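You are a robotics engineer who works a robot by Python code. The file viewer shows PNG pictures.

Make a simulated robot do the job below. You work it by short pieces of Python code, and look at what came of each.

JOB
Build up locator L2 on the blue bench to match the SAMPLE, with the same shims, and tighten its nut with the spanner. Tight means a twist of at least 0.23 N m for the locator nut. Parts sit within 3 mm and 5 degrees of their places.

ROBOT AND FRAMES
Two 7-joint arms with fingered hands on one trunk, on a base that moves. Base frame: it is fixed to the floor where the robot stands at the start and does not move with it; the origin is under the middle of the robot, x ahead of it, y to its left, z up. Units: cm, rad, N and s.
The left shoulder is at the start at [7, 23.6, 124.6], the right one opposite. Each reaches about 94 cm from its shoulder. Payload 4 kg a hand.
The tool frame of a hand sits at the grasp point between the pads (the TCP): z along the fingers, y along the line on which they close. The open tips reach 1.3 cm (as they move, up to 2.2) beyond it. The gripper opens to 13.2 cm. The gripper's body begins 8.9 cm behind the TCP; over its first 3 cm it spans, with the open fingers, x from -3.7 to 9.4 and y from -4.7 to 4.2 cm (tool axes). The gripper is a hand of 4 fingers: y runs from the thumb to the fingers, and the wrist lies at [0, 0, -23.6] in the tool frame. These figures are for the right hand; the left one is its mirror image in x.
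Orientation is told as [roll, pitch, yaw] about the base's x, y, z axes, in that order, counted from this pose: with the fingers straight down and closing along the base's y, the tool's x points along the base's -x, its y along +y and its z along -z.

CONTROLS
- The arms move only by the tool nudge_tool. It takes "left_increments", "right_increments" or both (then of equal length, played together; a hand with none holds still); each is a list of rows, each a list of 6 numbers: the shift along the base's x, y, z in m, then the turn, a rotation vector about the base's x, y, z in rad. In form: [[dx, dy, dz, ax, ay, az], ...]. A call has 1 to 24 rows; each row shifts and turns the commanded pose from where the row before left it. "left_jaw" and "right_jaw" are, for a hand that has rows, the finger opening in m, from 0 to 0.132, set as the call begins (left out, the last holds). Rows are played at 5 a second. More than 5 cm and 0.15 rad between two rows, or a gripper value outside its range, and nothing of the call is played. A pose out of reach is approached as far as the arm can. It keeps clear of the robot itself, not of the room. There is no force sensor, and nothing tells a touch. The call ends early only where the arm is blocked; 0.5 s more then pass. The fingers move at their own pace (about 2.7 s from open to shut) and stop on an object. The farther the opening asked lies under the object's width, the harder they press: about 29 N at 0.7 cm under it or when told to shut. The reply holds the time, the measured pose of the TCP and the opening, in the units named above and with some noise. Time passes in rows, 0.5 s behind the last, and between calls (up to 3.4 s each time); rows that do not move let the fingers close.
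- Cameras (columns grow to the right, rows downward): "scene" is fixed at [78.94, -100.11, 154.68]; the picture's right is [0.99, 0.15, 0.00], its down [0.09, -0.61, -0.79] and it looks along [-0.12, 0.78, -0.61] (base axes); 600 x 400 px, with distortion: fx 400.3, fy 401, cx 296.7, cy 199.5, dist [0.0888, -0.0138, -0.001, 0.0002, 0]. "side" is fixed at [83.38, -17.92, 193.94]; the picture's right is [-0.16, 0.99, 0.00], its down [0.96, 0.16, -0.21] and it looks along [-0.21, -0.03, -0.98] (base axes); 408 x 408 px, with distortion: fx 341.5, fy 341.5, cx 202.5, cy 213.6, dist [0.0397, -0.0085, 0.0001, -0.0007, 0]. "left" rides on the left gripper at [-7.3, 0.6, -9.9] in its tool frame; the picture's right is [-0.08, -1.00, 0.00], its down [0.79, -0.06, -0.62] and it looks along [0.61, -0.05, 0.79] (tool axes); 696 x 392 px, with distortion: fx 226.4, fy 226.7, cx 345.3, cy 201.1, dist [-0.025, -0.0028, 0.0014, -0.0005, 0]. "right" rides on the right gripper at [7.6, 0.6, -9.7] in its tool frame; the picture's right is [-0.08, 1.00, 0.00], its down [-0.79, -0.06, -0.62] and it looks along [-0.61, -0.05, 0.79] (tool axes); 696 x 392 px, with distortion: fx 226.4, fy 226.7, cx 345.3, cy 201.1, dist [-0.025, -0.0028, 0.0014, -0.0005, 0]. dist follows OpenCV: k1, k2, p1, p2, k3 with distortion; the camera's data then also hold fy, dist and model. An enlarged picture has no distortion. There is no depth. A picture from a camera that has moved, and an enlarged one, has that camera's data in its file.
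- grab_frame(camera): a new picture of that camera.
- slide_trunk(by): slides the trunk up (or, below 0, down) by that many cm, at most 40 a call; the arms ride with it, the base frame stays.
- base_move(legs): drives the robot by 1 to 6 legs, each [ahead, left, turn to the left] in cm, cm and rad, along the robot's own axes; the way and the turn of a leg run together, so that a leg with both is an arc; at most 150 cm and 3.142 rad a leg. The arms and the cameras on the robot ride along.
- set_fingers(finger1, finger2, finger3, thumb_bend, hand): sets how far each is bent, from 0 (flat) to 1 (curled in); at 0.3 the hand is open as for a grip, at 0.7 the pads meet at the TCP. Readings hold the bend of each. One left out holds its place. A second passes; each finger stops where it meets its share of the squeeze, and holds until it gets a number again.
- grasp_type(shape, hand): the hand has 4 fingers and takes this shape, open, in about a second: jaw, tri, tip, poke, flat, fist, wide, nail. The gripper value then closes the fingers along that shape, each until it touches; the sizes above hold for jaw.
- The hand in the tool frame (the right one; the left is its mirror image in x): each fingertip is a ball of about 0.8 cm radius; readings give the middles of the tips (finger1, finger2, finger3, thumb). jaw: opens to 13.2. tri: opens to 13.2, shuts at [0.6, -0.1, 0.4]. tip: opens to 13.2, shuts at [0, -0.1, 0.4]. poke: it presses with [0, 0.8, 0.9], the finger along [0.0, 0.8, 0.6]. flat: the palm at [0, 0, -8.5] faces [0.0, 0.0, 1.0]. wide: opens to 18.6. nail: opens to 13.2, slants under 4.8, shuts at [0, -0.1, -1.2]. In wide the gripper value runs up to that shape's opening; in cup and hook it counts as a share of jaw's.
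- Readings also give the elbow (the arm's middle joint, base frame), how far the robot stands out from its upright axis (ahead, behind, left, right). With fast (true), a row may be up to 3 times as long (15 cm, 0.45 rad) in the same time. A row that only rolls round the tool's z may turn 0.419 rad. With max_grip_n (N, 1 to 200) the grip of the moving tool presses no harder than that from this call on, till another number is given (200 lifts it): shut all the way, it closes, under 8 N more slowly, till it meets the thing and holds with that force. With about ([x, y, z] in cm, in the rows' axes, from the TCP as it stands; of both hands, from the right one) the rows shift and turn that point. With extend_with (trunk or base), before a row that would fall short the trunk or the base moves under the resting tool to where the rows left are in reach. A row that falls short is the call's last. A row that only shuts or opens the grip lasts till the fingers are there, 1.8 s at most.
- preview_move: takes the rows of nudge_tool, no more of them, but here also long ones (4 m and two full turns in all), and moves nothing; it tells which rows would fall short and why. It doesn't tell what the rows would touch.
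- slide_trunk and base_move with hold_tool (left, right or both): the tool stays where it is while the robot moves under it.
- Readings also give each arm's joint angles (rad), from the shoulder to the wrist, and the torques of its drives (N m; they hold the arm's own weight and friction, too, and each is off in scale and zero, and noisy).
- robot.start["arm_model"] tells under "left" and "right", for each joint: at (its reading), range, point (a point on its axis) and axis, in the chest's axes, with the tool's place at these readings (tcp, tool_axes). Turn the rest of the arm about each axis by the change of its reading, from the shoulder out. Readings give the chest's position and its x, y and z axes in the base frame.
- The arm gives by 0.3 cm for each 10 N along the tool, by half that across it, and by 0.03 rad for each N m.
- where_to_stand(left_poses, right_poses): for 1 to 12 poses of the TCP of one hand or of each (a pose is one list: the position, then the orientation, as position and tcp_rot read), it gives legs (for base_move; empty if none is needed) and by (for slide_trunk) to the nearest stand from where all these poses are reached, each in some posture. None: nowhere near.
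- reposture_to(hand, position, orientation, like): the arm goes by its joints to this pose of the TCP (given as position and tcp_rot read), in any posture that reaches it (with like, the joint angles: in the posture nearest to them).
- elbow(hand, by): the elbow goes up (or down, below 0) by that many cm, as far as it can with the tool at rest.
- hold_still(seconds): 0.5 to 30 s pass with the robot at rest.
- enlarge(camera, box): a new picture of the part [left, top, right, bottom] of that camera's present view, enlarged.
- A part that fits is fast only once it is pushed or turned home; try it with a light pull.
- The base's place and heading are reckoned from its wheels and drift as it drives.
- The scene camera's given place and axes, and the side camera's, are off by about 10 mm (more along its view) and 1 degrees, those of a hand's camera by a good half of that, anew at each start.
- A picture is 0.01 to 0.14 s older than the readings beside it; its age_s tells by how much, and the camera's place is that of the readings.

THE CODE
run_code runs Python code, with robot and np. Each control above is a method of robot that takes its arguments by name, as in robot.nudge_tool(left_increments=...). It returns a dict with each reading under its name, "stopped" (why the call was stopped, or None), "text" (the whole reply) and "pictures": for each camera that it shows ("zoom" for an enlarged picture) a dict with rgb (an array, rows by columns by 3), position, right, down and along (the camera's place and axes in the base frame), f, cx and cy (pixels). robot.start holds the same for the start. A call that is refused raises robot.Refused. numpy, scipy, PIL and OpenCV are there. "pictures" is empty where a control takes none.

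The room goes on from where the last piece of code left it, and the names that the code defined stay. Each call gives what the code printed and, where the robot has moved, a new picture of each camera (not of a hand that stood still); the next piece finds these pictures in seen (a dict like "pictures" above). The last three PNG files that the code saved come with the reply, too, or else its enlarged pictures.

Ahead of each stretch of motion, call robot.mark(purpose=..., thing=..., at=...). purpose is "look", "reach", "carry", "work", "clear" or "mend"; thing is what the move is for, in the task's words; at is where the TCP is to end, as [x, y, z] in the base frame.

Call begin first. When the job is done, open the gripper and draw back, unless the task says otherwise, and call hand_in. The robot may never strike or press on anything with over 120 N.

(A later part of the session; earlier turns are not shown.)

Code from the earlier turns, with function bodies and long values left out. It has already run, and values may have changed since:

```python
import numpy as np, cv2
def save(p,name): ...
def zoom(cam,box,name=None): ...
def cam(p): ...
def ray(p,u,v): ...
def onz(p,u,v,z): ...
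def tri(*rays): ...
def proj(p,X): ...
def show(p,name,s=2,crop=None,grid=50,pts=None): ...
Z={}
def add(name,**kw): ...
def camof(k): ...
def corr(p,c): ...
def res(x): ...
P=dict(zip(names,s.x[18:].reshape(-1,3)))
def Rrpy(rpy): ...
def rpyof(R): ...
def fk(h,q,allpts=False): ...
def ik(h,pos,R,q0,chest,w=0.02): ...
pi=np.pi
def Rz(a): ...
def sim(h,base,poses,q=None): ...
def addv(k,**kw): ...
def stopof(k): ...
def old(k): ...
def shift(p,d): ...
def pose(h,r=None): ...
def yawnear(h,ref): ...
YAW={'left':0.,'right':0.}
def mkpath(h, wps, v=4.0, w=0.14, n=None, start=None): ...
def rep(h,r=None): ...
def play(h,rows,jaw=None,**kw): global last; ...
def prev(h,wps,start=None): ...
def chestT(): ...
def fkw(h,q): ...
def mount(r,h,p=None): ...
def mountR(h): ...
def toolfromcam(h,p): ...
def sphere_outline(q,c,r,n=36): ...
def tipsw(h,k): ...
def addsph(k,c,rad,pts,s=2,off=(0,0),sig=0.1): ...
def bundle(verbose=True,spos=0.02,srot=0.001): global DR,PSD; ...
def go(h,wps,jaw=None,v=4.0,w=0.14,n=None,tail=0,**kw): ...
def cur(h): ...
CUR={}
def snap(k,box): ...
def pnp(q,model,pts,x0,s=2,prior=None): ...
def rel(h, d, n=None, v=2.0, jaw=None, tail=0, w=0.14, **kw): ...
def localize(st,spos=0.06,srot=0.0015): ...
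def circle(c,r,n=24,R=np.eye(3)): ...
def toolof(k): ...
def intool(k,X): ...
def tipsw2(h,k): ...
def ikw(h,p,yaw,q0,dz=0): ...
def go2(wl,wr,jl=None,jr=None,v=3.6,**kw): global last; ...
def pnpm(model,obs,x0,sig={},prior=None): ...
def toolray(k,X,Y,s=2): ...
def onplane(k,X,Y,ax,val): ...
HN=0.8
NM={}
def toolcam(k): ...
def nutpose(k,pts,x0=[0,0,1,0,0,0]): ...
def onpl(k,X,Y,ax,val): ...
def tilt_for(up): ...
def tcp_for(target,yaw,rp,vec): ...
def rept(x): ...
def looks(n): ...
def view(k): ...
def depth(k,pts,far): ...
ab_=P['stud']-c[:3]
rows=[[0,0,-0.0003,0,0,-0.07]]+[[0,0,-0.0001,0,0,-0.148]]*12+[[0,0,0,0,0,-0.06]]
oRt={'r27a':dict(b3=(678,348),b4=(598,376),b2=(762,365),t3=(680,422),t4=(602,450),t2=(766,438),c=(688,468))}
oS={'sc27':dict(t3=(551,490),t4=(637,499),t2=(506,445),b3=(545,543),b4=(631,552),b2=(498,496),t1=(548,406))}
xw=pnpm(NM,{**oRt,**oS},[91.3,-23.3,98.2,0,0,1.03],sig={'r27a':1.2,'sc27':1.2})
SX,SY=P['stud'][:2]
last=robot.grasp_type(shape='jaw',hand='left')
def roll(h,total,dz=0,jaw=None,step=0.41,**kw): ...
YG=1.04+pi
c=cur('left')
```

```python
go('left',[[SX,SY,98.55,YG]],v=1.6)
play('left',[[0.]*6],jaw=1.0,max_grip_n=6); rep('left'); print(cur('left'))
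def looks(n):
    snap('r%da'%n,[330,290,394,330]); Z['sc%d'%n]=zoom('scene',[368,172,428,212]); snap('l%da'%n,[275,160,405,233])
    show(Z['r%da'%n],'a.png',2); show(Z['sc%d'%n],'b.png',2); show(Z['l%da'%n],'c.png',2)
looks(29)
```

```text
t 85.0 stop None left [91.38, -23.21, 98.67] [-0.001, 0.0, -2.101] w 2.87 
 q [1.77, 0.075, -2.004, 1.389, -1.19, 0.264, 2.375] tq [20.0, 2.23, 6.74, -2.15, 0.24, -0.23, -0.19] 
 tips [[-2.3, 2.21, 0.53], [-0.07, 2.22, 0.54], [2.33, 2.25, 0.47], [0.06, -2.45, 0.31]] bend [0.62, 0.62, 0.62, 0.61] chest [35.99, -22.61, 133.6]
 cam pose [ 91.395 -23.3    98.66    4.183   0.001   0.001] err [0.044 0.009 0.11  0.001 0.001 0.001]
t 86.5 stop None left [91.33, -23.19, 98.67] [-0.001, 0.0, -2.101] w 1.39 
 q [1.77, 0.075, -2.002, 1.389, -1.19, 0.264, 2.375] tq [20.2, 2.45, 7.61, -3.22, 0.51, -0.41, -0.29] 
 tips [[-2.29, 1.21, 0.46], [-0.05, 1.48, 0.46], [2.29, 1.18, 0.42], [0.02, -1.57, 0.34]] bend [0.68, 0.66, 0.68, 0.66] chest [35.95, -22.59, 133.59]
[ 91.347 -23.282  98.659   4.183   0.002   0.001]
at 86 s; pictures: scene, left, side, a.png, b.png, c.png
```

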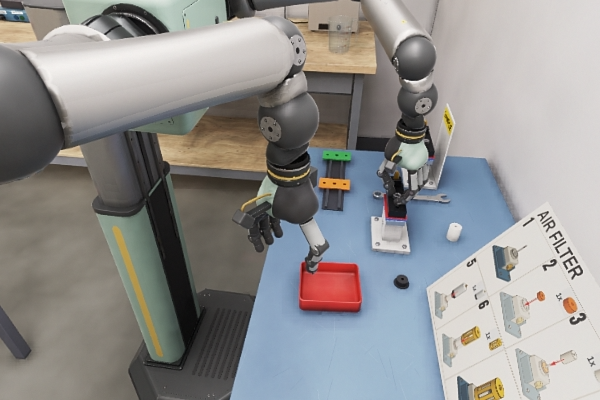

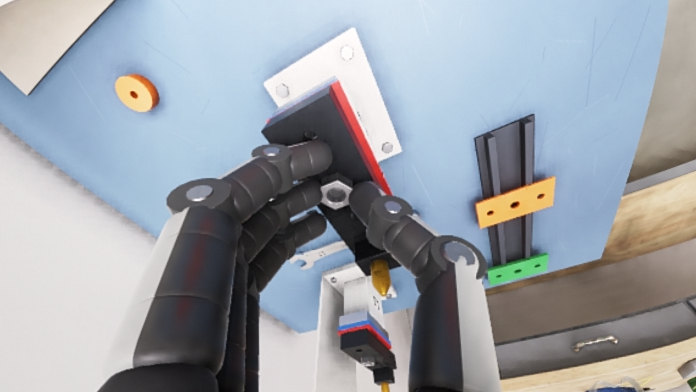

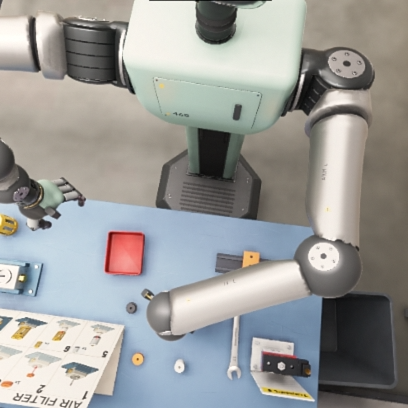

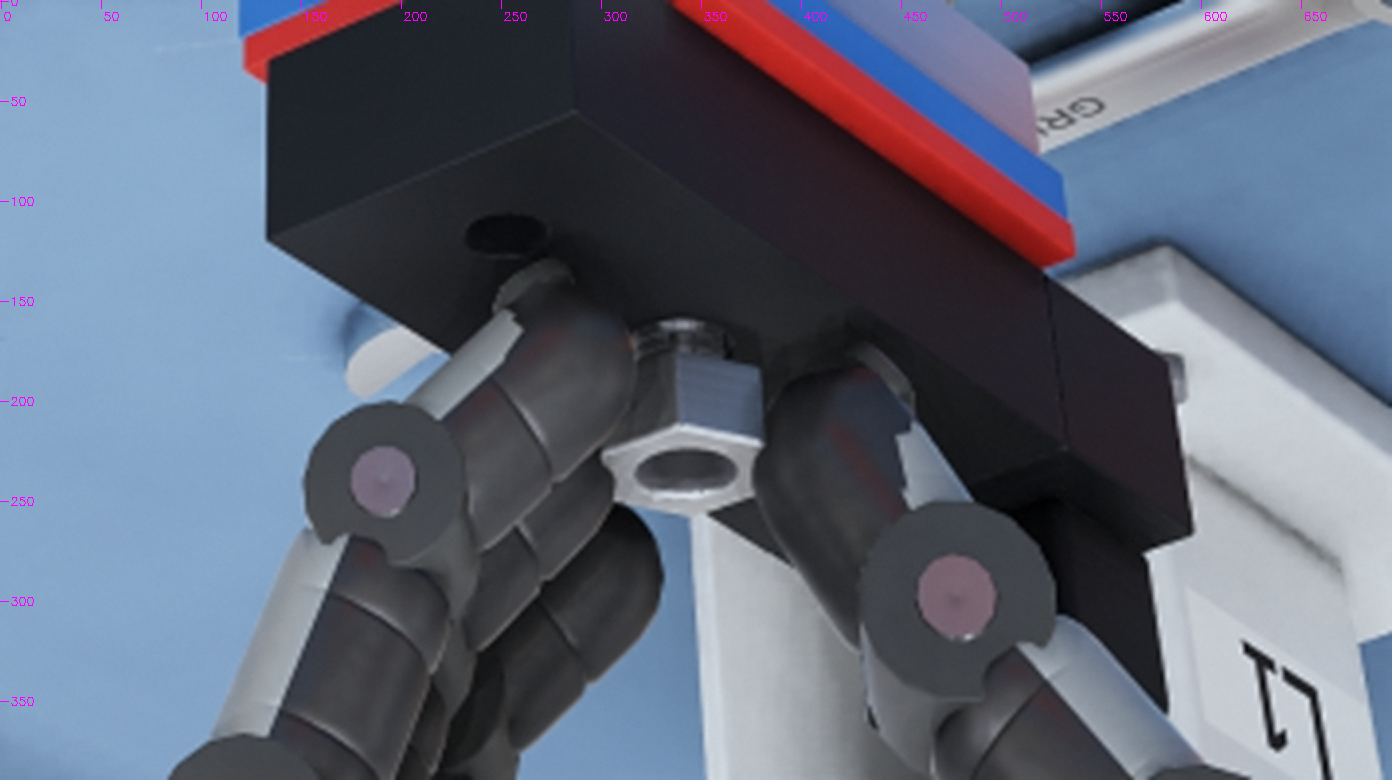

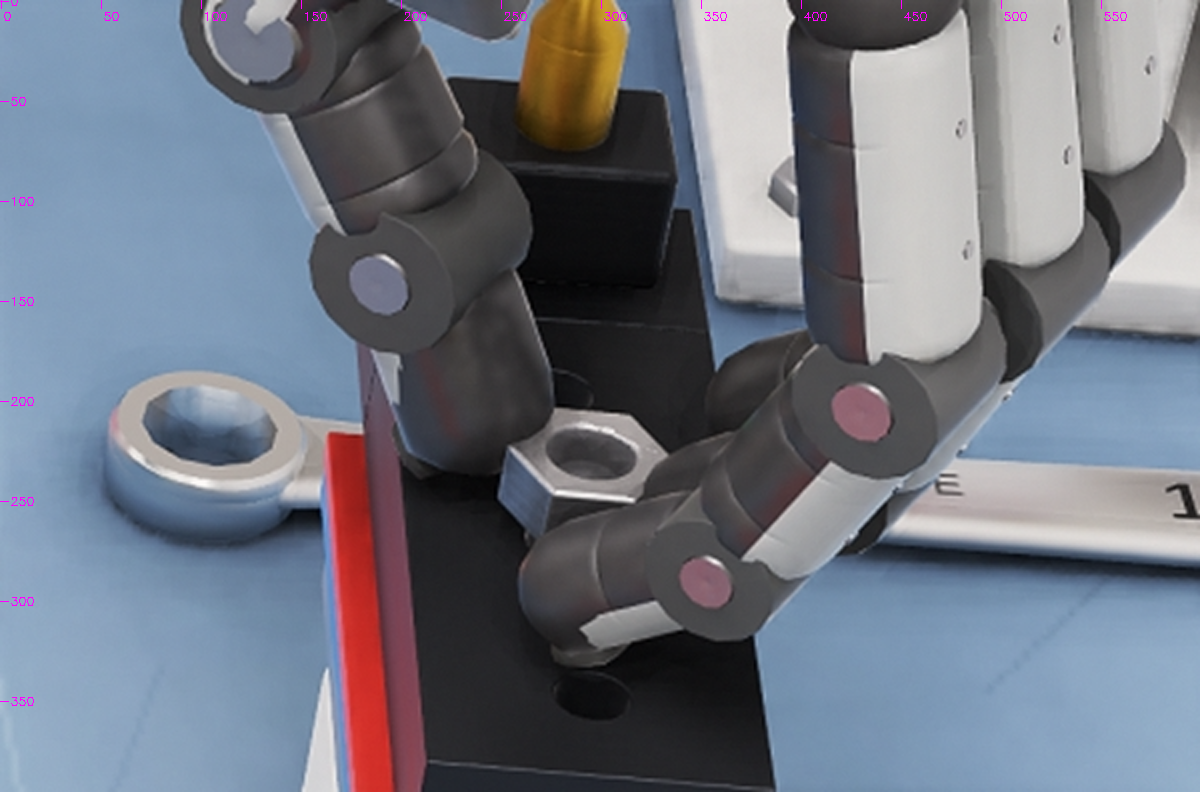

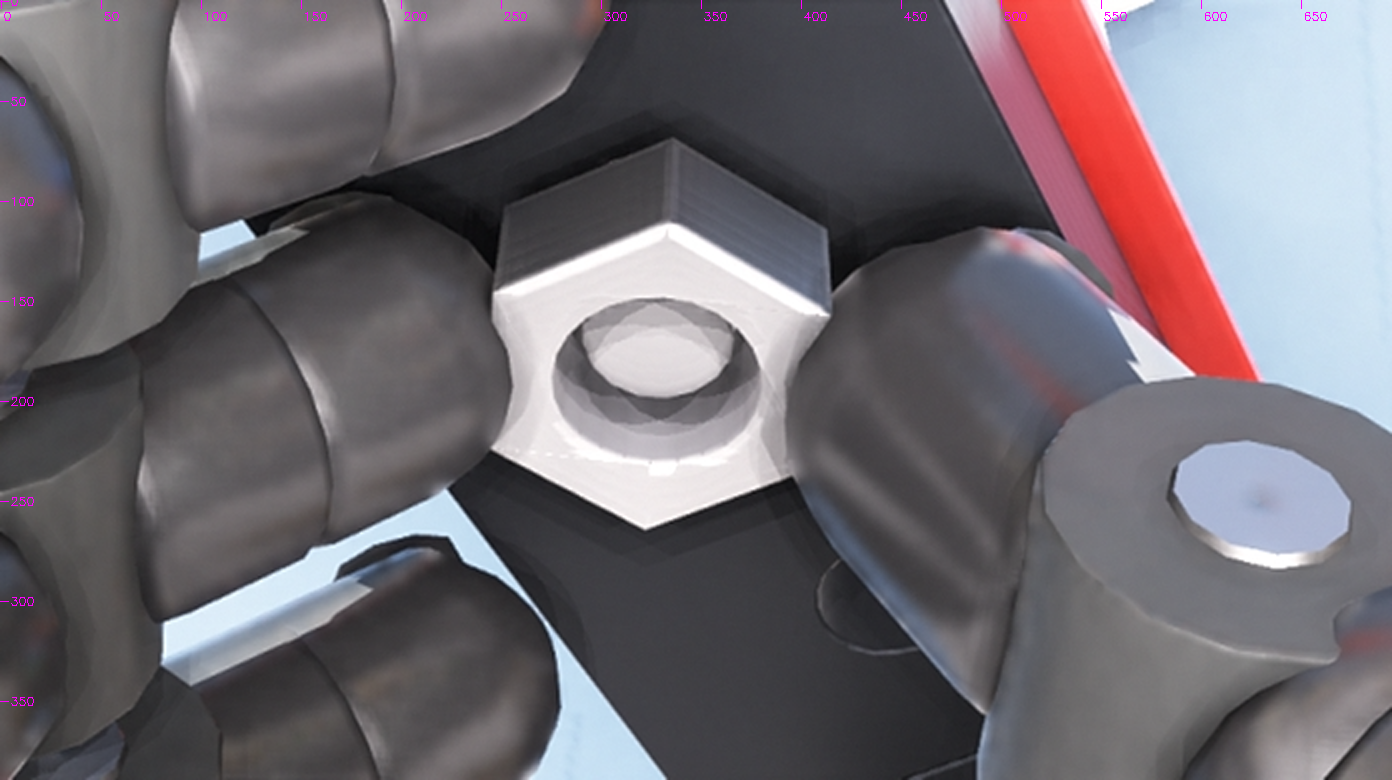

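```python
nutpose('l29a',dict(t0=(668,224),t1=(494,295),t3=(647,529),b0=(672,138),b1=(505,205),b5=(827,228),c=(657,379),t5=(830,318)),[0,0,-.4,0,0,0])
try:
    play('left',roll('left',-5.236,dz=-0.16))
except robot.Refused as e:
    print('refused',e); play('left',roll('left',-5.236))
YAW['left']-=5.236; rep('left'); print(cur('left'))
looks(30)
```

```text
pnp [-0.001  0.032 -0.422 -0.013 -0.008  0.007] sd [0.022 0.003 0.032 0.006 0.007 0.004] maxres px 1.875631412462866
  up [-0.008  0.013  1.   ] bottom [ 0.005  0.022 -1.222]
t 89.8 stop None left [91.36, -23.25, 98.43] [0.002, -0.003, -1.059] w 1.27 
 q [1.95, -0.03, -2.314, 1.461, -0.846, 0.45, -2.676] tq [19.9, 4.38, 3.97, -4.38, -0.59, -0.79, -0.18] 
 tips [[-2.21, 1.09, 0.39], [-0.05, 1.48, 0.46], [2.29, 1.18, 0.42], [0.02, -1.57, 0.34]] bend [0.69, 0.66, 0.68, 0.66] chest [35.84, -22.57, 133.72]
[ 91.351 -23.294  98.531  -1.06    0.002  -0.003]
at 90 s; pictures: scene, left, side, a.png, b.png, c.png
```

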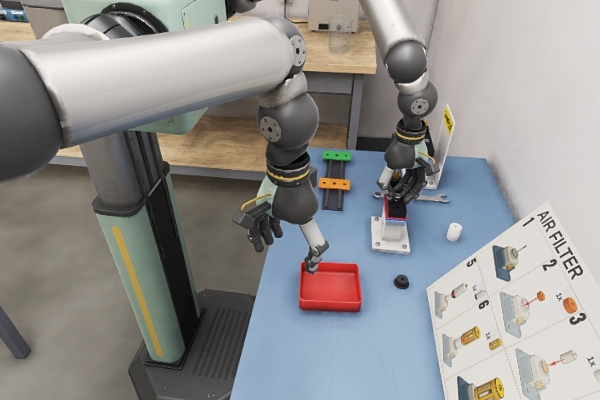

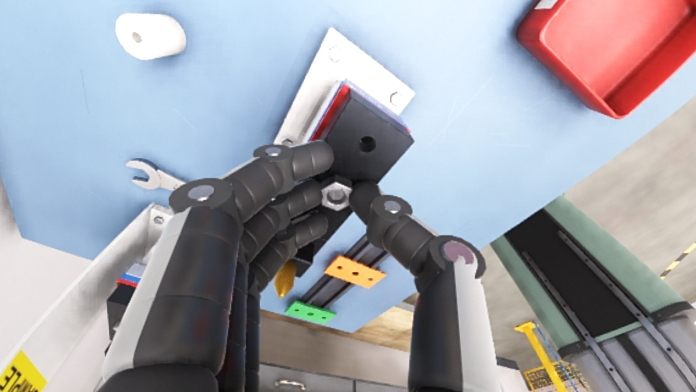

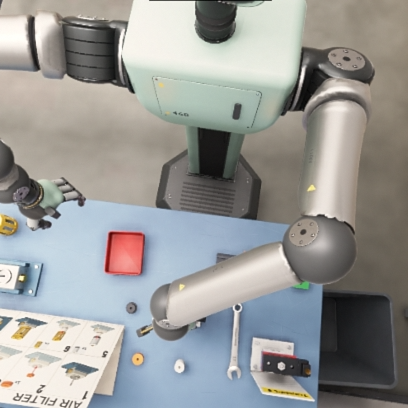

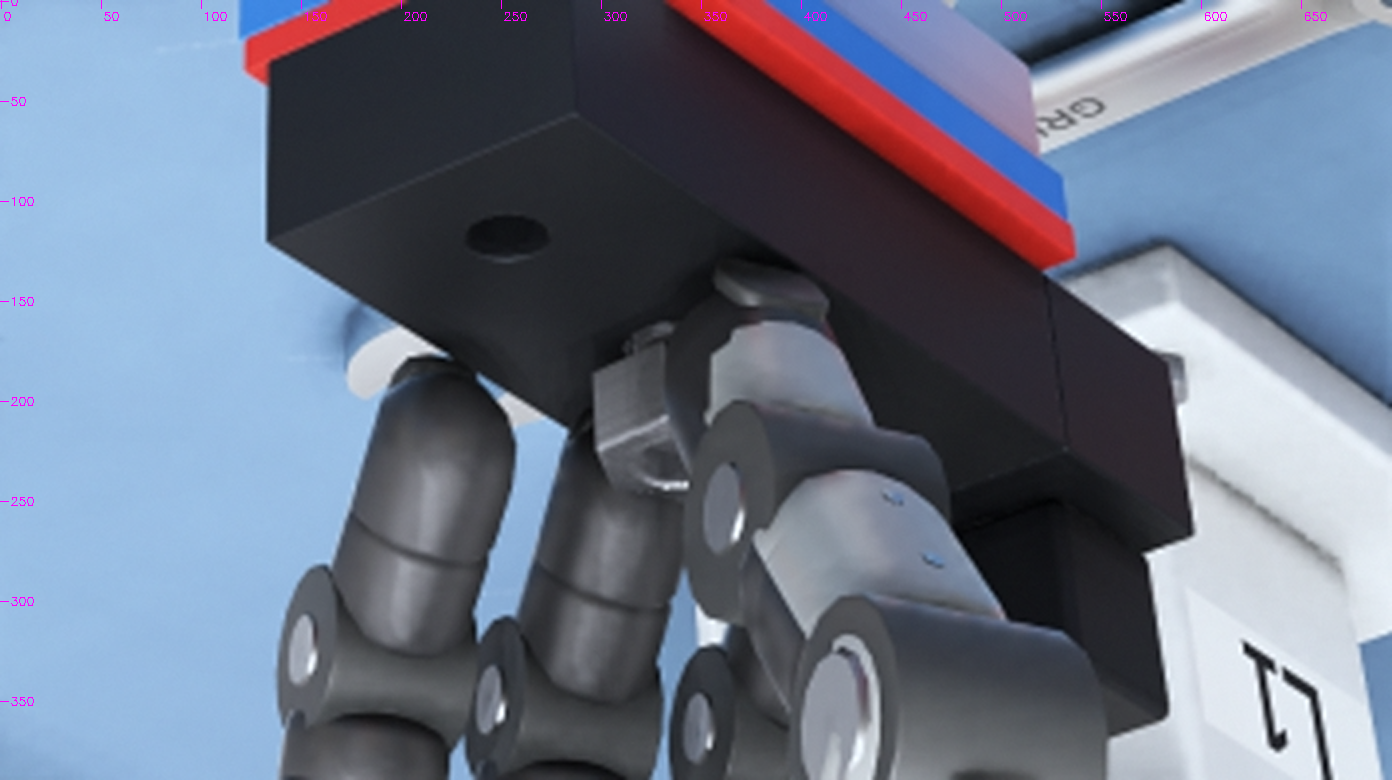

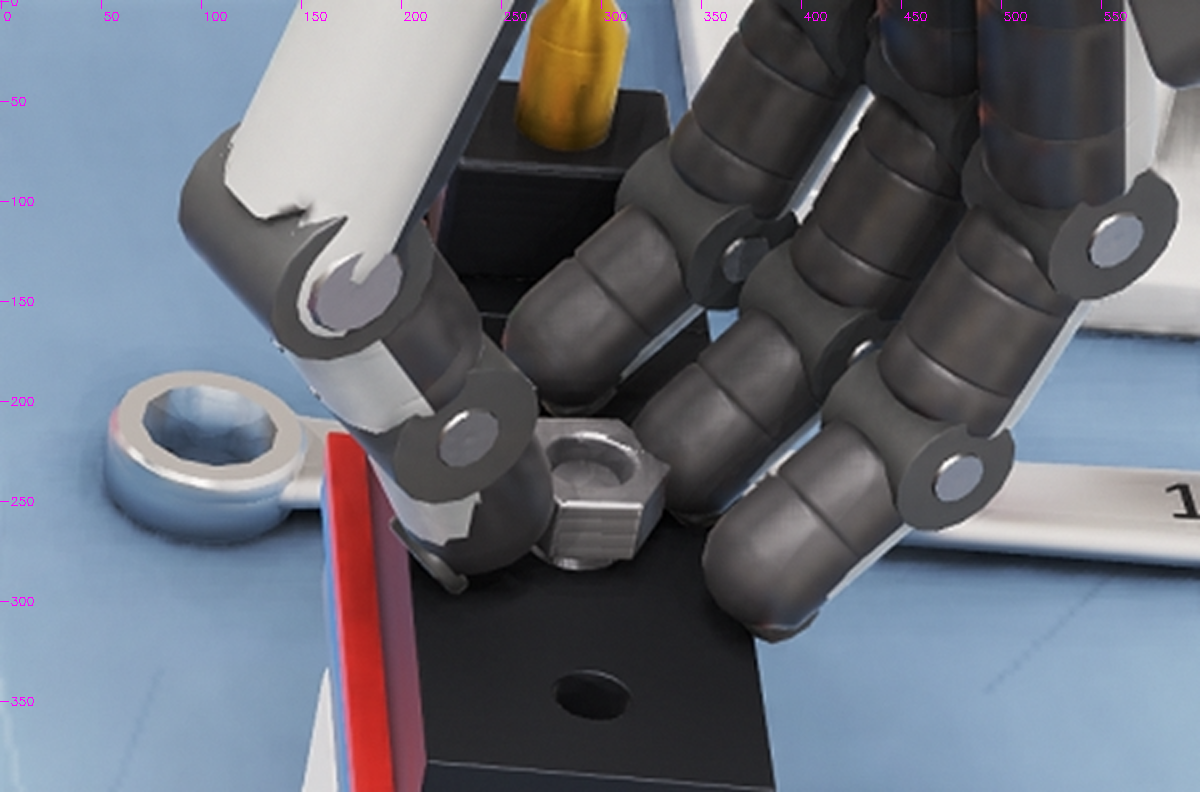

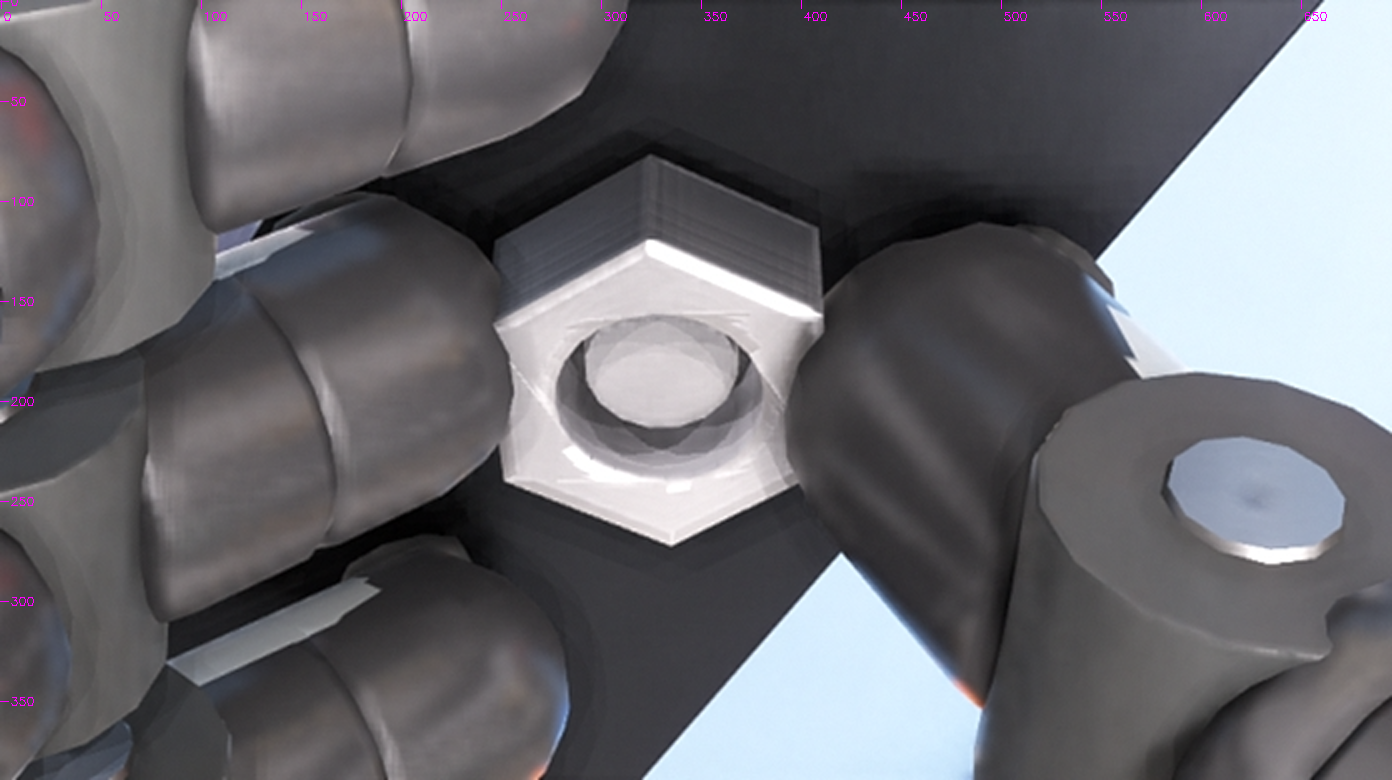

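```python
def depth(k,pts,far,x0=[0,0,-.4,0,0,0]):
    x,R=nutpose(k,pts,x0); q=toolcam(k)
    ts=np.linspace(-.3,1,261); best=[]
    for t in ts:
        uv=(proj(q,circle(x[:3]-R[:,2]*t,.42,90,R))+.5)*2-.5; best.append(uv[:,1].max())
    t=np.interp(-far,-np.array(best),ts); print('  stud top below nut top',t,'on by',HN-t,'nut top z',CUR[k][2]+x[2],'corner azimuth',CUR[k][3]+x[5]); return x
depth('l29a',dict(t0=(668,224),t1=(494,295),t3=(647,529),b0=(672,138),b1=(505,205),b5=(827,228),c=(657,379),t5=(830,318)),397)
x=depth('l30a',dict(t0=(650,240),t1=(494,324),t2=(505,482),t3=(672,546),b0=(651,154),b1=(495,241),b5=(818,226),c=(660,396),t5=(823,319)),428)
def cycle(lag,zgrip,stroke=5.236,dz=-0.1,grip=6):
    c=cur('left'); back=5.236+lag
    rr=roll('left',back); lift=1.2; down=(zgrip-c[2]-lift)/100
    for i,f in zip(range(-5,0),[.15,.25,.25,.25,.1]): rr[i][2]+=down*f; rr[i][0]+=f*(SX-c[0])/100*.5; rr[i][1]+=f*(SY-c[1])/100*.5
    rows=[[0,0,0.002,0,0,0],[0,0,0.01,0,0,0]]+rr
    try: play('left',rows,jaw=2.7)
    except robot.Refused as e:
        print('refused',e); play('left',[[0,0,0.002,0,0,0],[0,0,0.01,0,0,0]]+roll('left',back)+[[0,0,down*.7,0,0,0],[0,0,down*.3,0,0,0]],jaw=2.7)
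    YAW['left']+=back; print('back',cur('left'),last['left_joint angles'][6],last['stopped'])
    if last['stopped']: return
    play('left',[[0.]*6],jaw=1.0,max_grip_n=grip); print('grip',last['left_fingertips'])
    play('left',roll('left',-stroke,dz=dz)); YAW['left']-=stroke; rep('left'); print(cur('left'))
cycle(x[5],98.5,dz=-0.07)
looks(31)
```

```text
pnp [-0.001  0.032 -0.422 -0.013 -0.008  0.007] sd [0.022 0.003 0.032 0.006 0.007 0.004] maxres px 1.875631412462866
  up [-0.008  0.013  1.   ] bottom [ 0.005  0.022 -1.222]
  stud top below nut top 0.4243489703552451 on by 0.37565102964475494 nut top z 98.23679284995539 corner azimuth 4.190005289426816
 pnp [-0.09   0.002 -0.405  0.015  0.01   0.116] sd [0.021 0.003 0.029 0.006 0.007 0.004] maxres px 2.9918272045035503
  up [ 0.012 -0.013  1.   ] bottom [-0.1    0.013 -1.205]
  stud top below nut top 0.3020408828801399 on by 0.49795911711986013 nut top z 98.12645196971442 corner azimuth -0.9438657388885104
refused row 13 steps farther than a row can; nothing moved
back [ 91.426 -23.158  98.524   4.293   0.001   0.001] 2.468 None
grip [[-2.32, 1.32, 0.43], [-0.09, 1.56, 0.5], [2.24, 1.32, 0.4], [-0.04, -1.59, 0.31]]
t 98.4 stop None left [91.28, -23.32, 98.48] [0.003, 0.005, -0.937] w 1.34 
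 q [1.967, -0.047, -2.342, 1.463, -0.819, 0.471, -2.536] tq [18.55, 4.64, 3.61, -4.61, -0.36, -0.67, -0.26] 
 tips [[-2.26, 1.13, 0.44], [-0.01, 1.45, 0.48], [2.34, 0.99, 0.35], [-0.04, -1.59, 0.31]] bend [0.68, 0.66, 0.69, 0.66] chest [35.91, -22.62, 133.52]
[ 91.291 -23.321  98.471  -0.939   0.003   0.005]
at 98 s; pictures: scene, left, side, a.png, b.png, c.png
```

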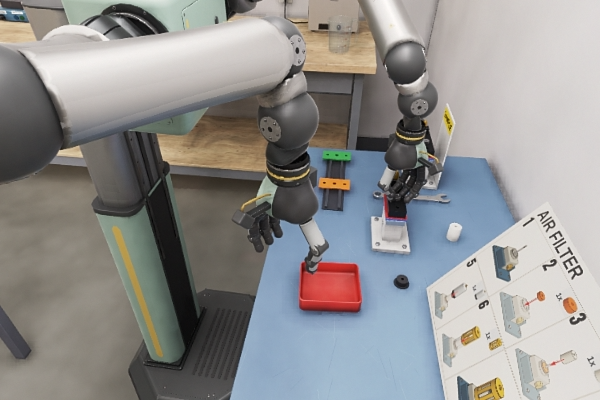

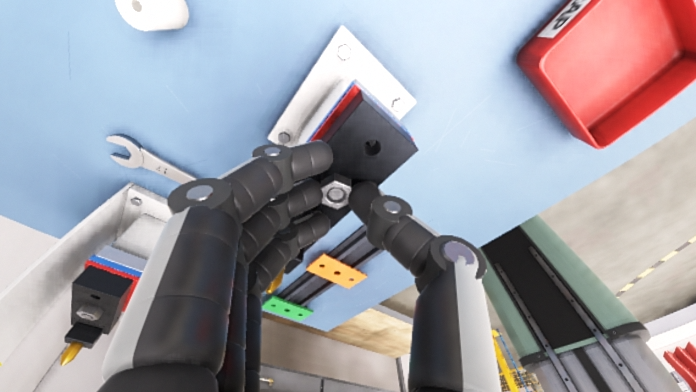

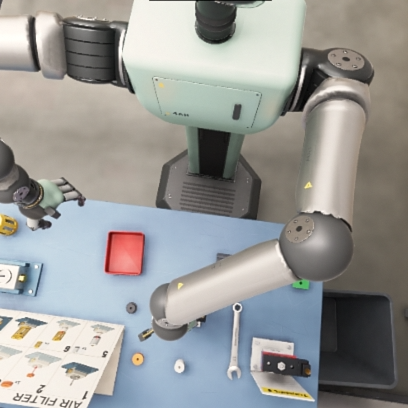

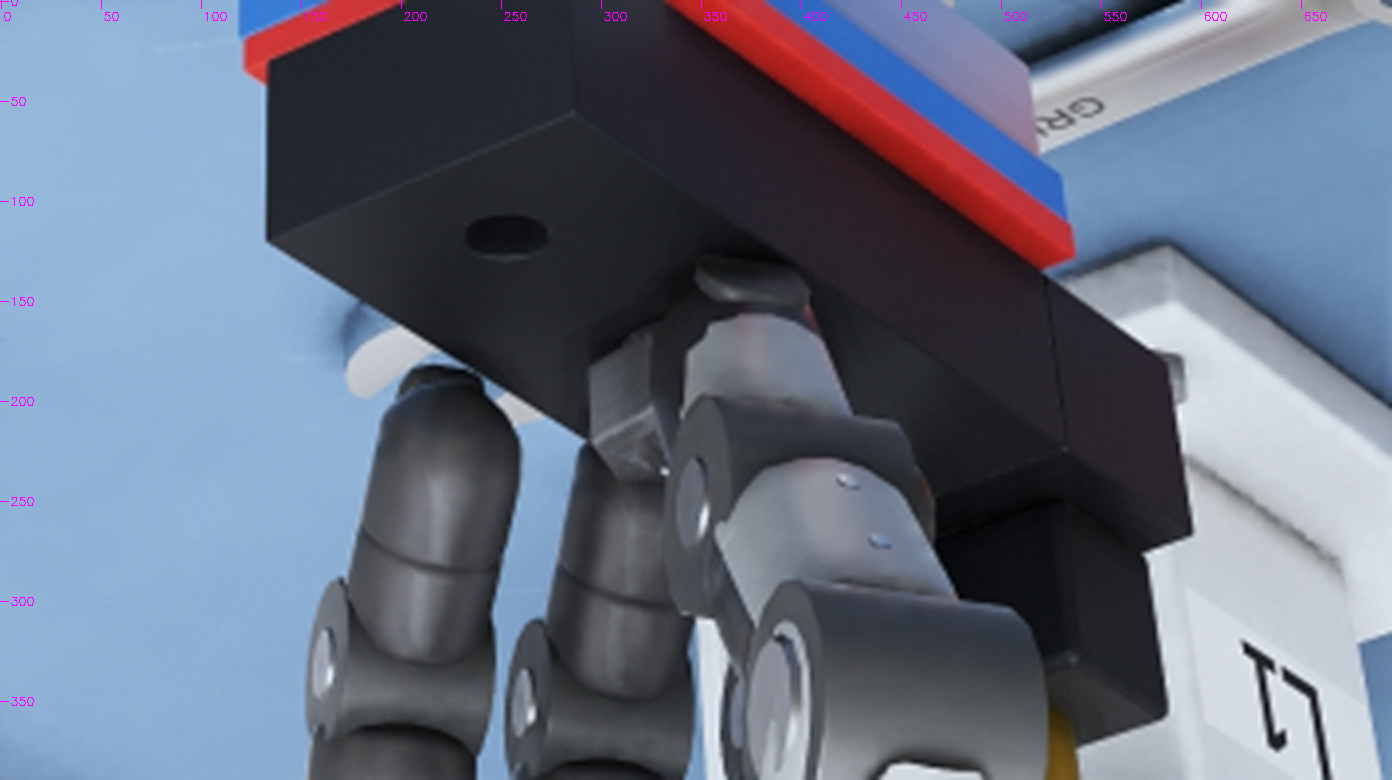

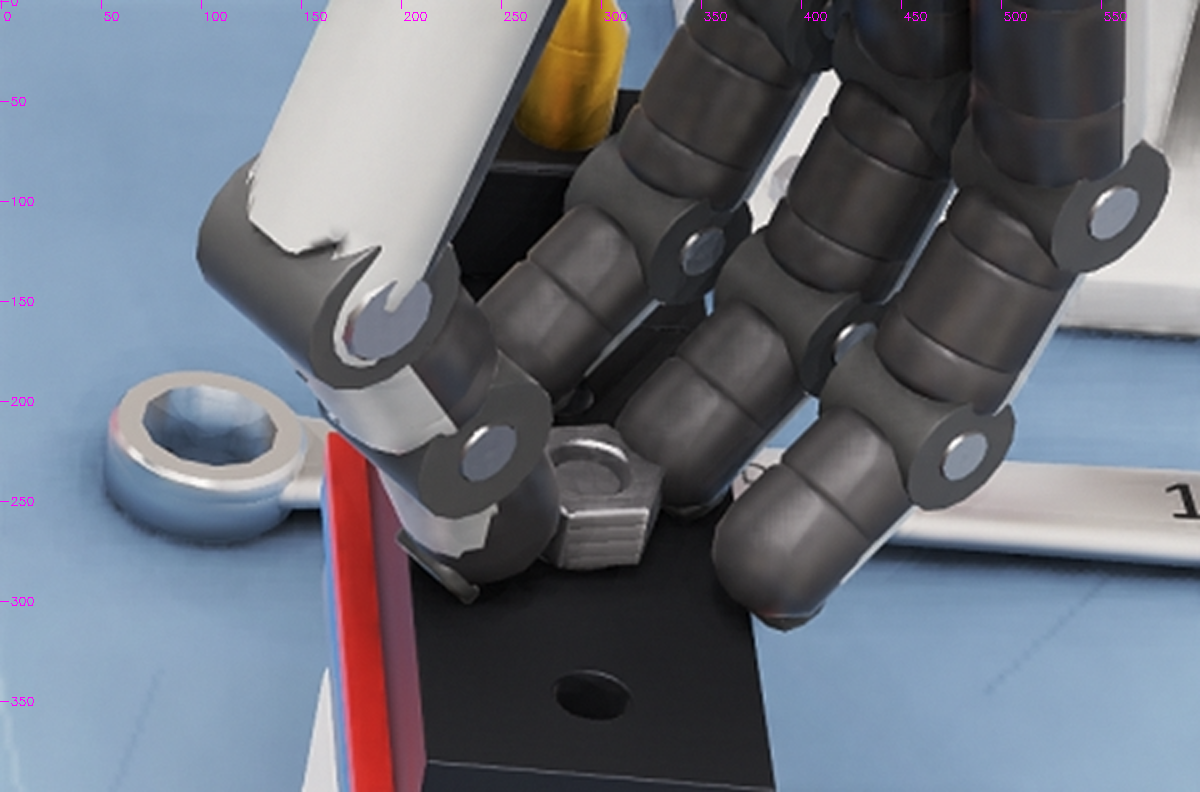

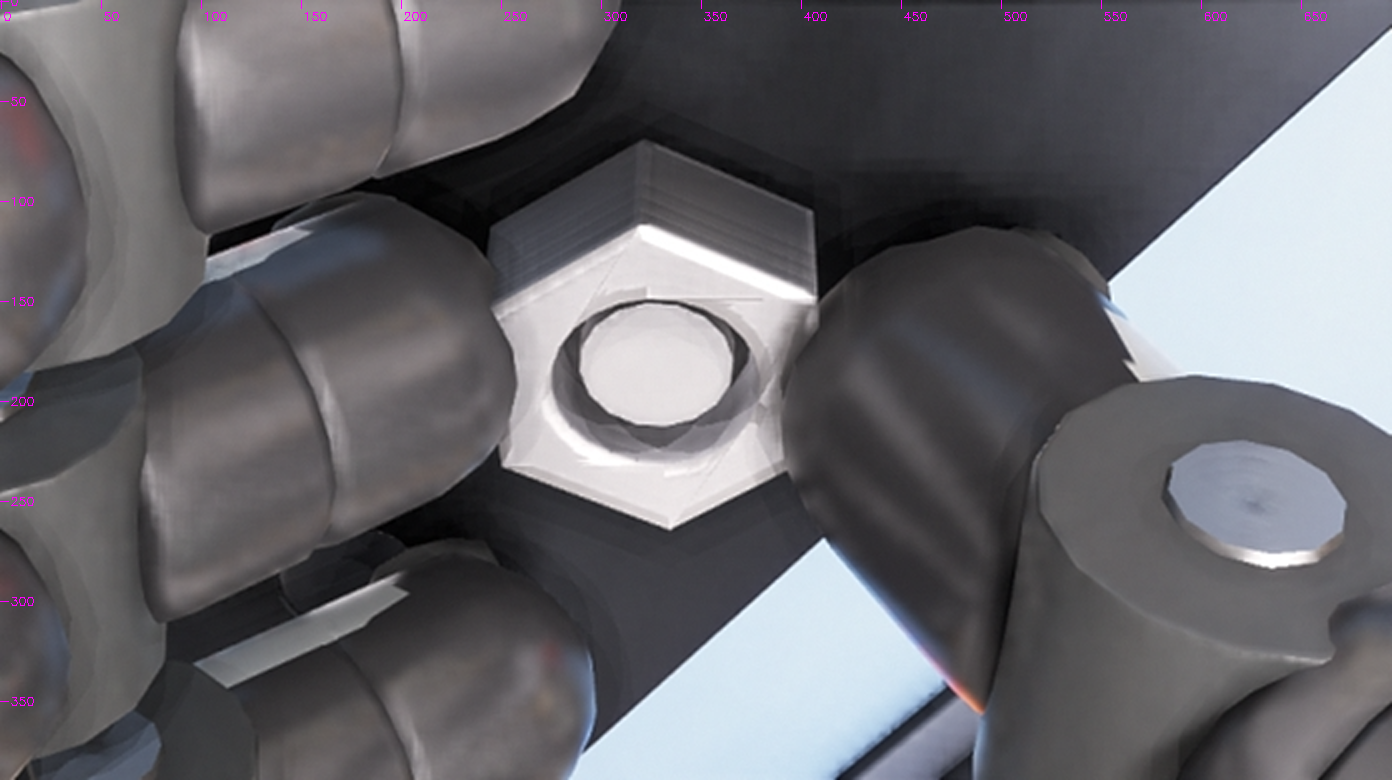

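```python
x=depth('l31a',dict(t0=(640,226),t1=(490,311),t2=(502,467),t3=(670,529),b0=(644,140),b1=(489,229),b5=(813,208),c=(655,380),t5=(817,301)),427)
def T3(**kw): return tri(*[ray(view(k),(X+.5)/2-.5,(Y+.5)/2-.5) for k,(X,Y) in kw.items()])
print(T3(l23b=(641,303),l24b=(641,326),sc24=(592,695),r24a=(508,235)))
print(T3(sc24=(424,762),r24a=(577,112),l24b=(748,222)), P['stud'],P['Sh0'],P['Snut'])
```

```text
pnp [-0.058  0.03  -0.493  0.012 -0.001  0.133] sd [0.021 0.003 0.03  0.006 0.007 0.004] maxres px 3.7568224677826834
  up [ 0.001 -0.012  1.   ] bottom [-0.058  0.04  -1.293]
  stud top below nut top 0.1698118358718417 on by 0.6301881641281584 nut top z 97.97788837907497 corner azimuth -0.8060269102520263
(array([ 91.414, -26.372,  96.993]), [0.02577371160928595, 0.016454987040880203, 0.08002956170486493, 0.05820527164396143])
(array([ 89.459, -27.847,  96.964]), [0.05484007656694635, 0.06524672157377506, 0.0125268547328954]) [ 91.352 -23.31   97.817] [100.653   1.887  97.003] [100.568   4.89   97.843]
at 98 s; pictures: none, as the robot has not moved
```

```python
def cycle(lag,zgrip,stroke=5.236,dz=-0.1,grip=6,back=5.236):
    c=cur('left'); back=back+lag
    lift=1.2; down=(zgrip-c[2]-lift)/100
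    play('left',[[0,0,0.002,0,0,0],[0,0,0.01,0,0,0]]+roll('left',back-.2)+[[0,0,down*.7,0,0,.14],[0,0,down*.3,0,0,.06]],jaw=2.7)
    YAW['left']+=back; print('back',cur('left'),last['left_joint angles'][6],last['stopped'])
    if last['stopped']: return
    play('left',[[0.]*6],jaw=1.0,max_grip_n=grip); print('grip',last['left_fingertips'])
    play('left',roll('left',-stroke,dz=dz)); YAW['left']-=stroke; rep('left'); print(cur('left'))
cycle(x[5],98.45,dz=-0.05)
looks(32)
```

```text
back [ 91.539 -23.223  98.463   4.427   0.002  -0.001] 2.581 None
grip [[-2.31, 1.58, 0.48], [0.01, 1.48, 0.42], [2.28, 1.56, 0.44], [0.03, -2.22, 0.43]]
time_s: 104.6
left_position: [90.88, -23.29, 98.4]
left_tcp_rot: [-0.005, -0.021, -2.44]
left_grip_width: 2.26
left_shape: jaw
left_bend: [0.67, 0.64, 0.63, 0.62]
left_fingertips: [[-2.34, 1.41, 0.37], [-0.01, 1.85, 0.45], [2.23, 1.87, 0.6], [0.02, -2.57, 0.47]]
left_joint angles: [1.773, 0.079, -2.014, 1.388, -1.176, 0.295, 2.03]
left_joint torques: [19.95, 4.37, 4.44, -3.64, -0.62, -1.68, -2.58]
left_elbow: [77.42, 0.66, 139.04]
right_position: [70.88, -56.06, 109.22]
right_tcp_rot: [0.006, -0.009, 1.002]
right_grip_width: 7.35
right_shape: jaw
right_bend: [0.48, 0.48, 0.48, 0.48]
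right_fingertips: [[2.22, 4.46, 0.53], [-0.04, 4.49, 0.5], [-2.3, 4.53, 0.54], [0.02, -4.66, 0.31]]
right_joint angles: [2.403, 1.23, -2.234, 2.407, -1.468, 0.272, 0.091]
right_joint torques: [10.87, -10.49, 9.44, -3.16, -0.04, 0.22, 0.0]
right_elbow: [52.58, -78.0, 142.26]
left joints allow a turn about the tool's z of: [5.236, -1.222]
trunk travel left (down, up): [-81.4, 12.6]
robot x, y, heading: [35.79, -22.28, -0.009]
stands out: [61.7, 28.8, 30.7, 63.4]
chest position: [35.55, -22.83, 133.26]
chest axes: [[0.9999, -0.0101, -0.001], [0.0101, 0.9999, 0.0025], [0.0009, -0.0025, 1.0]]
stopped in row 6 (left hand): the arm was blocked; the commanded pose is now the measured one
t 104.6 stop stopped in row 6 (left hand): the arm was blocked; the commanded pose is now the measured one left [90.88, -23.29, 98.4] [-0.005, -0.021, -2.44] w 2.26 
 q [1.773, 0.079, -2.014, 1.388, -1.176, 0.295, 2.03] tq [19.95, 4.37, 4.44, -3.64, -0.62, -1.68, -2.58] 
 tips [[-2.34, 1.41, 0.37], [-0.01, 1.85, 0.45], [2.23, 1.87, 0.6], [0.02, -2.57, 0.47]] bend [0.67, 0.64, 0.63, 0.62] chest [35.55, -22.83, 133.26]
[ 90.853 -23.31   98.392  -2.432  -0.006  -0.022]
at 105 s; pictures: scene, left, side, a.png, b.png, c.png
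```

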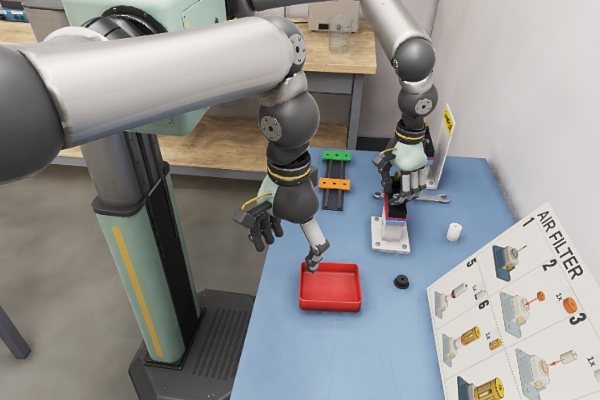

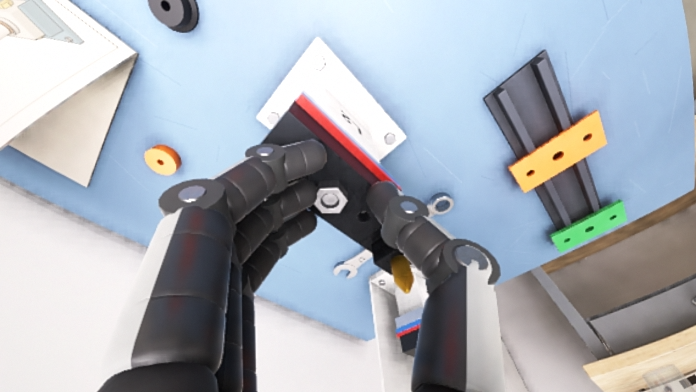

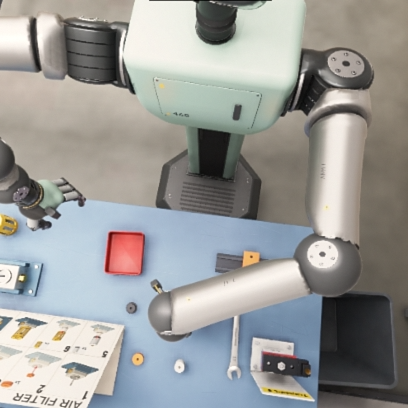

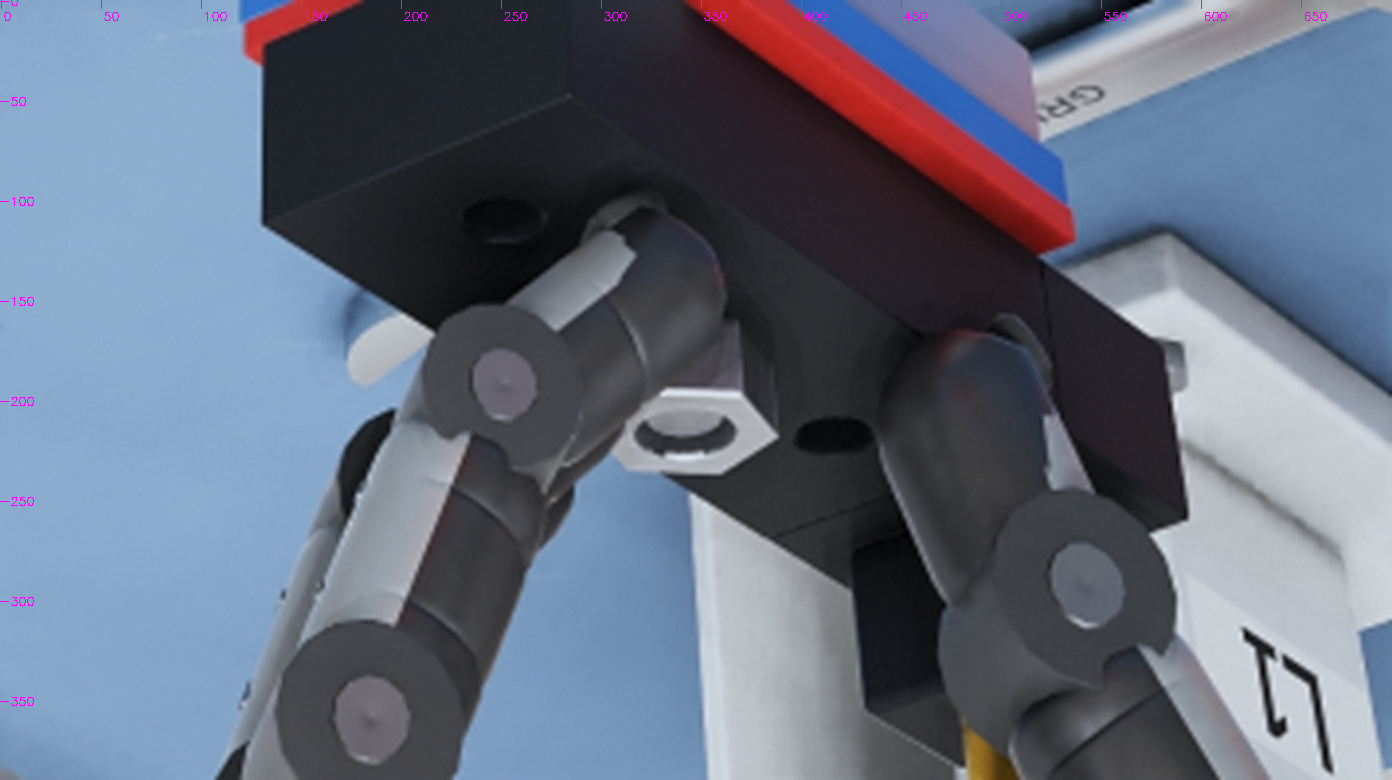

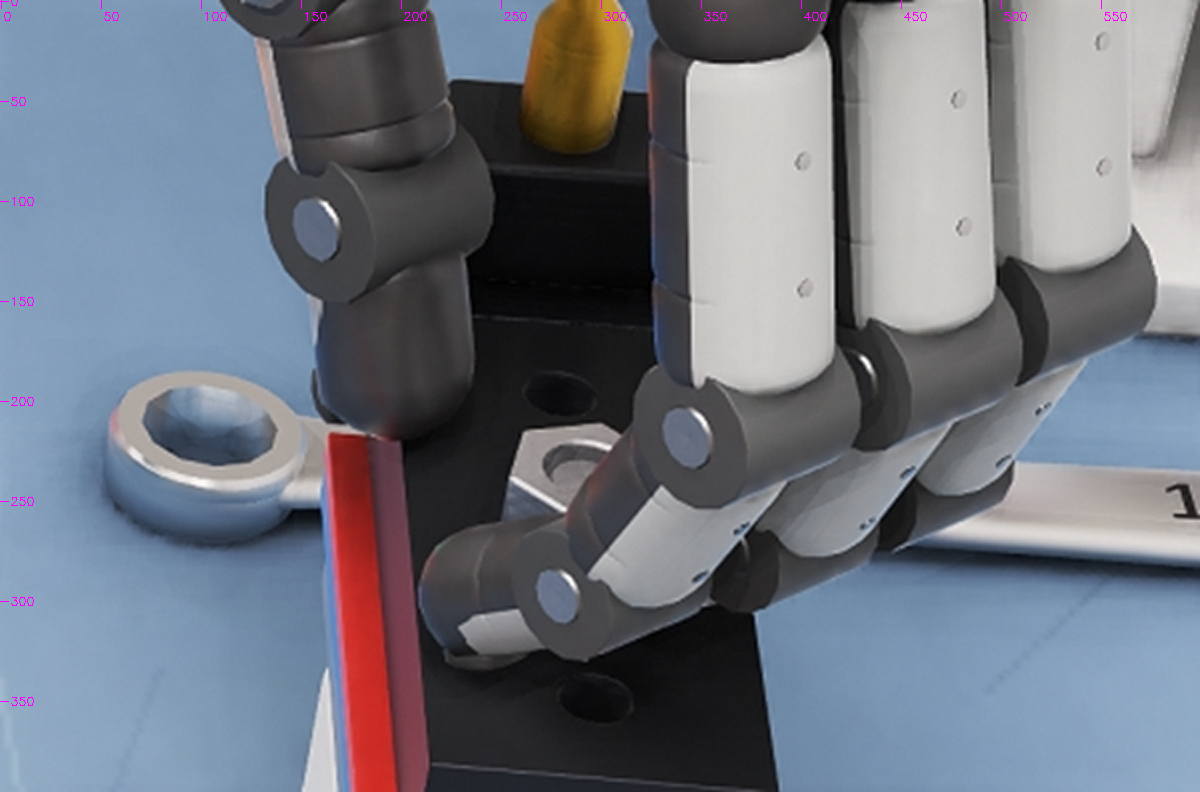

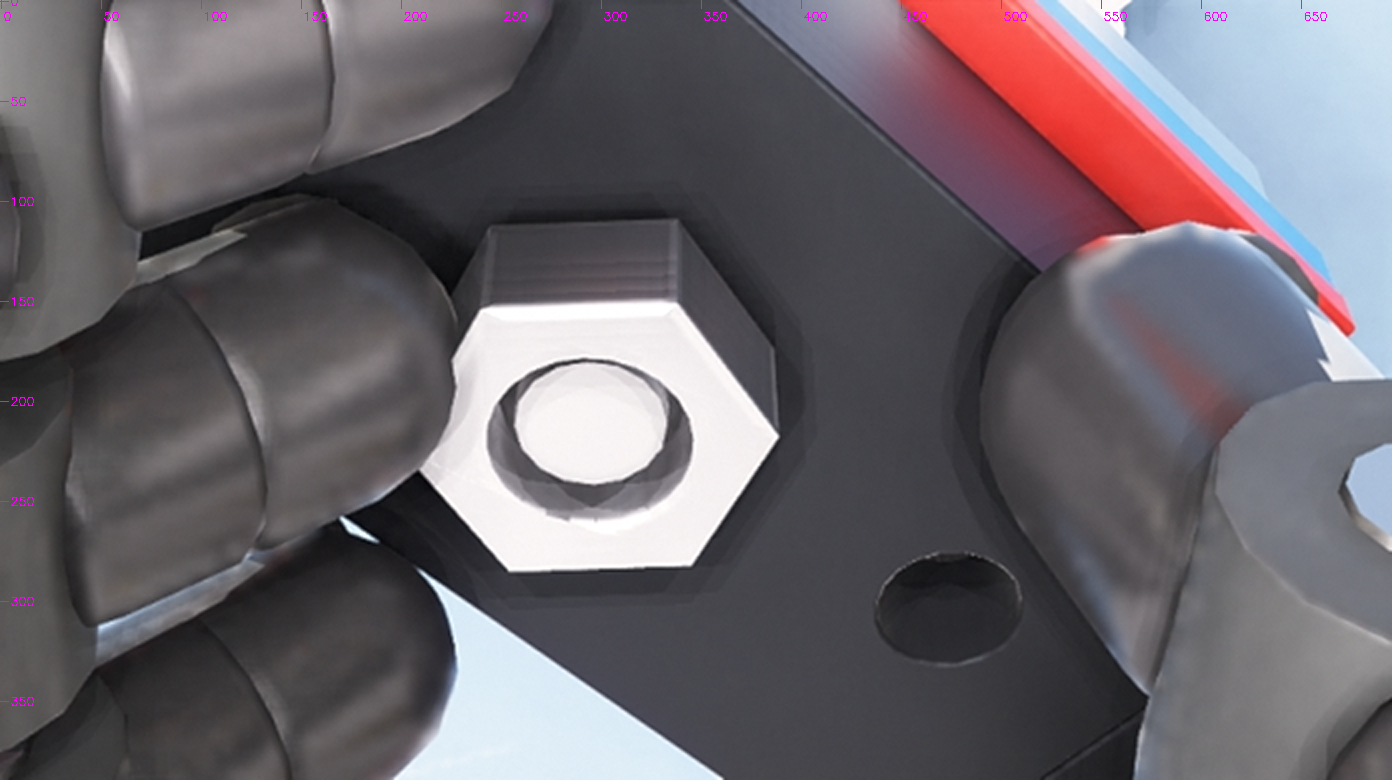

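```python
robot.mark(purpose='mend',thing='locator nut',at=[SX,SY,102.5])
YAW['left']=3.85
play('left',[[0.]*6],jaw=3.6,max_grip_n=12); rep('left')
go('left',[[cur('left')[0],cur('left')[1],100,3.85],[SX,SY,103,3.6]],v=1.6)
looks(33)
snap('l33b',[255,60,455,260]); show(Z['l33b'],'c.png',2)
```

```text
t 106.0 stop None left [90.57, -23.09, 98.4] [-0.005, -0.018, -2.585] w 3.78 
 q [1.817, 0.059, -2.079, 1.414, -1.115, 0.335, 1.929] tq [20.5, 3.76, 5.47, -4.05, 0.68, -1.96, -0.44] 
 tips [[-2.26, 2.67, 0.51], [0.0, 2.45, 0.52], [2.26, 2.6, 0.51], [0.01, -3.04, 0.4]] bend [0.58, 0.6, 0.59, 0.58] chest [35.76, -22.55, 133.21]
t 107.6 stop None left [91.69, -23.17, 102.85] [-0.002, 0.002, -2.693] w 3.54 
 q [1.895, 0.059, -2.051, 1.414, -1.164, 0.386, 1.815] tq [19.73, 2.85, 6.56, -3.83, 0.21, -0.05, -0.22] 
 tips [[-2.26, 2.66, 0.53], [-0.05, 2.61, 0.52], [2.26, 2.6, 0.51], [0.04, -2.67, 0.24]] bend [0.59, 0.59, 0.59, 0.59] chest [35.82, -22.72, 133.29]
 cam pose [ 91.711 -23.216 102.798   3.59   -0.      0.001] err [ 0.36   0.094 -0.202 -0.01  -0.     0.001]
at 108 s; pictures: scene, left, side, a.png, b.png, c.png
```

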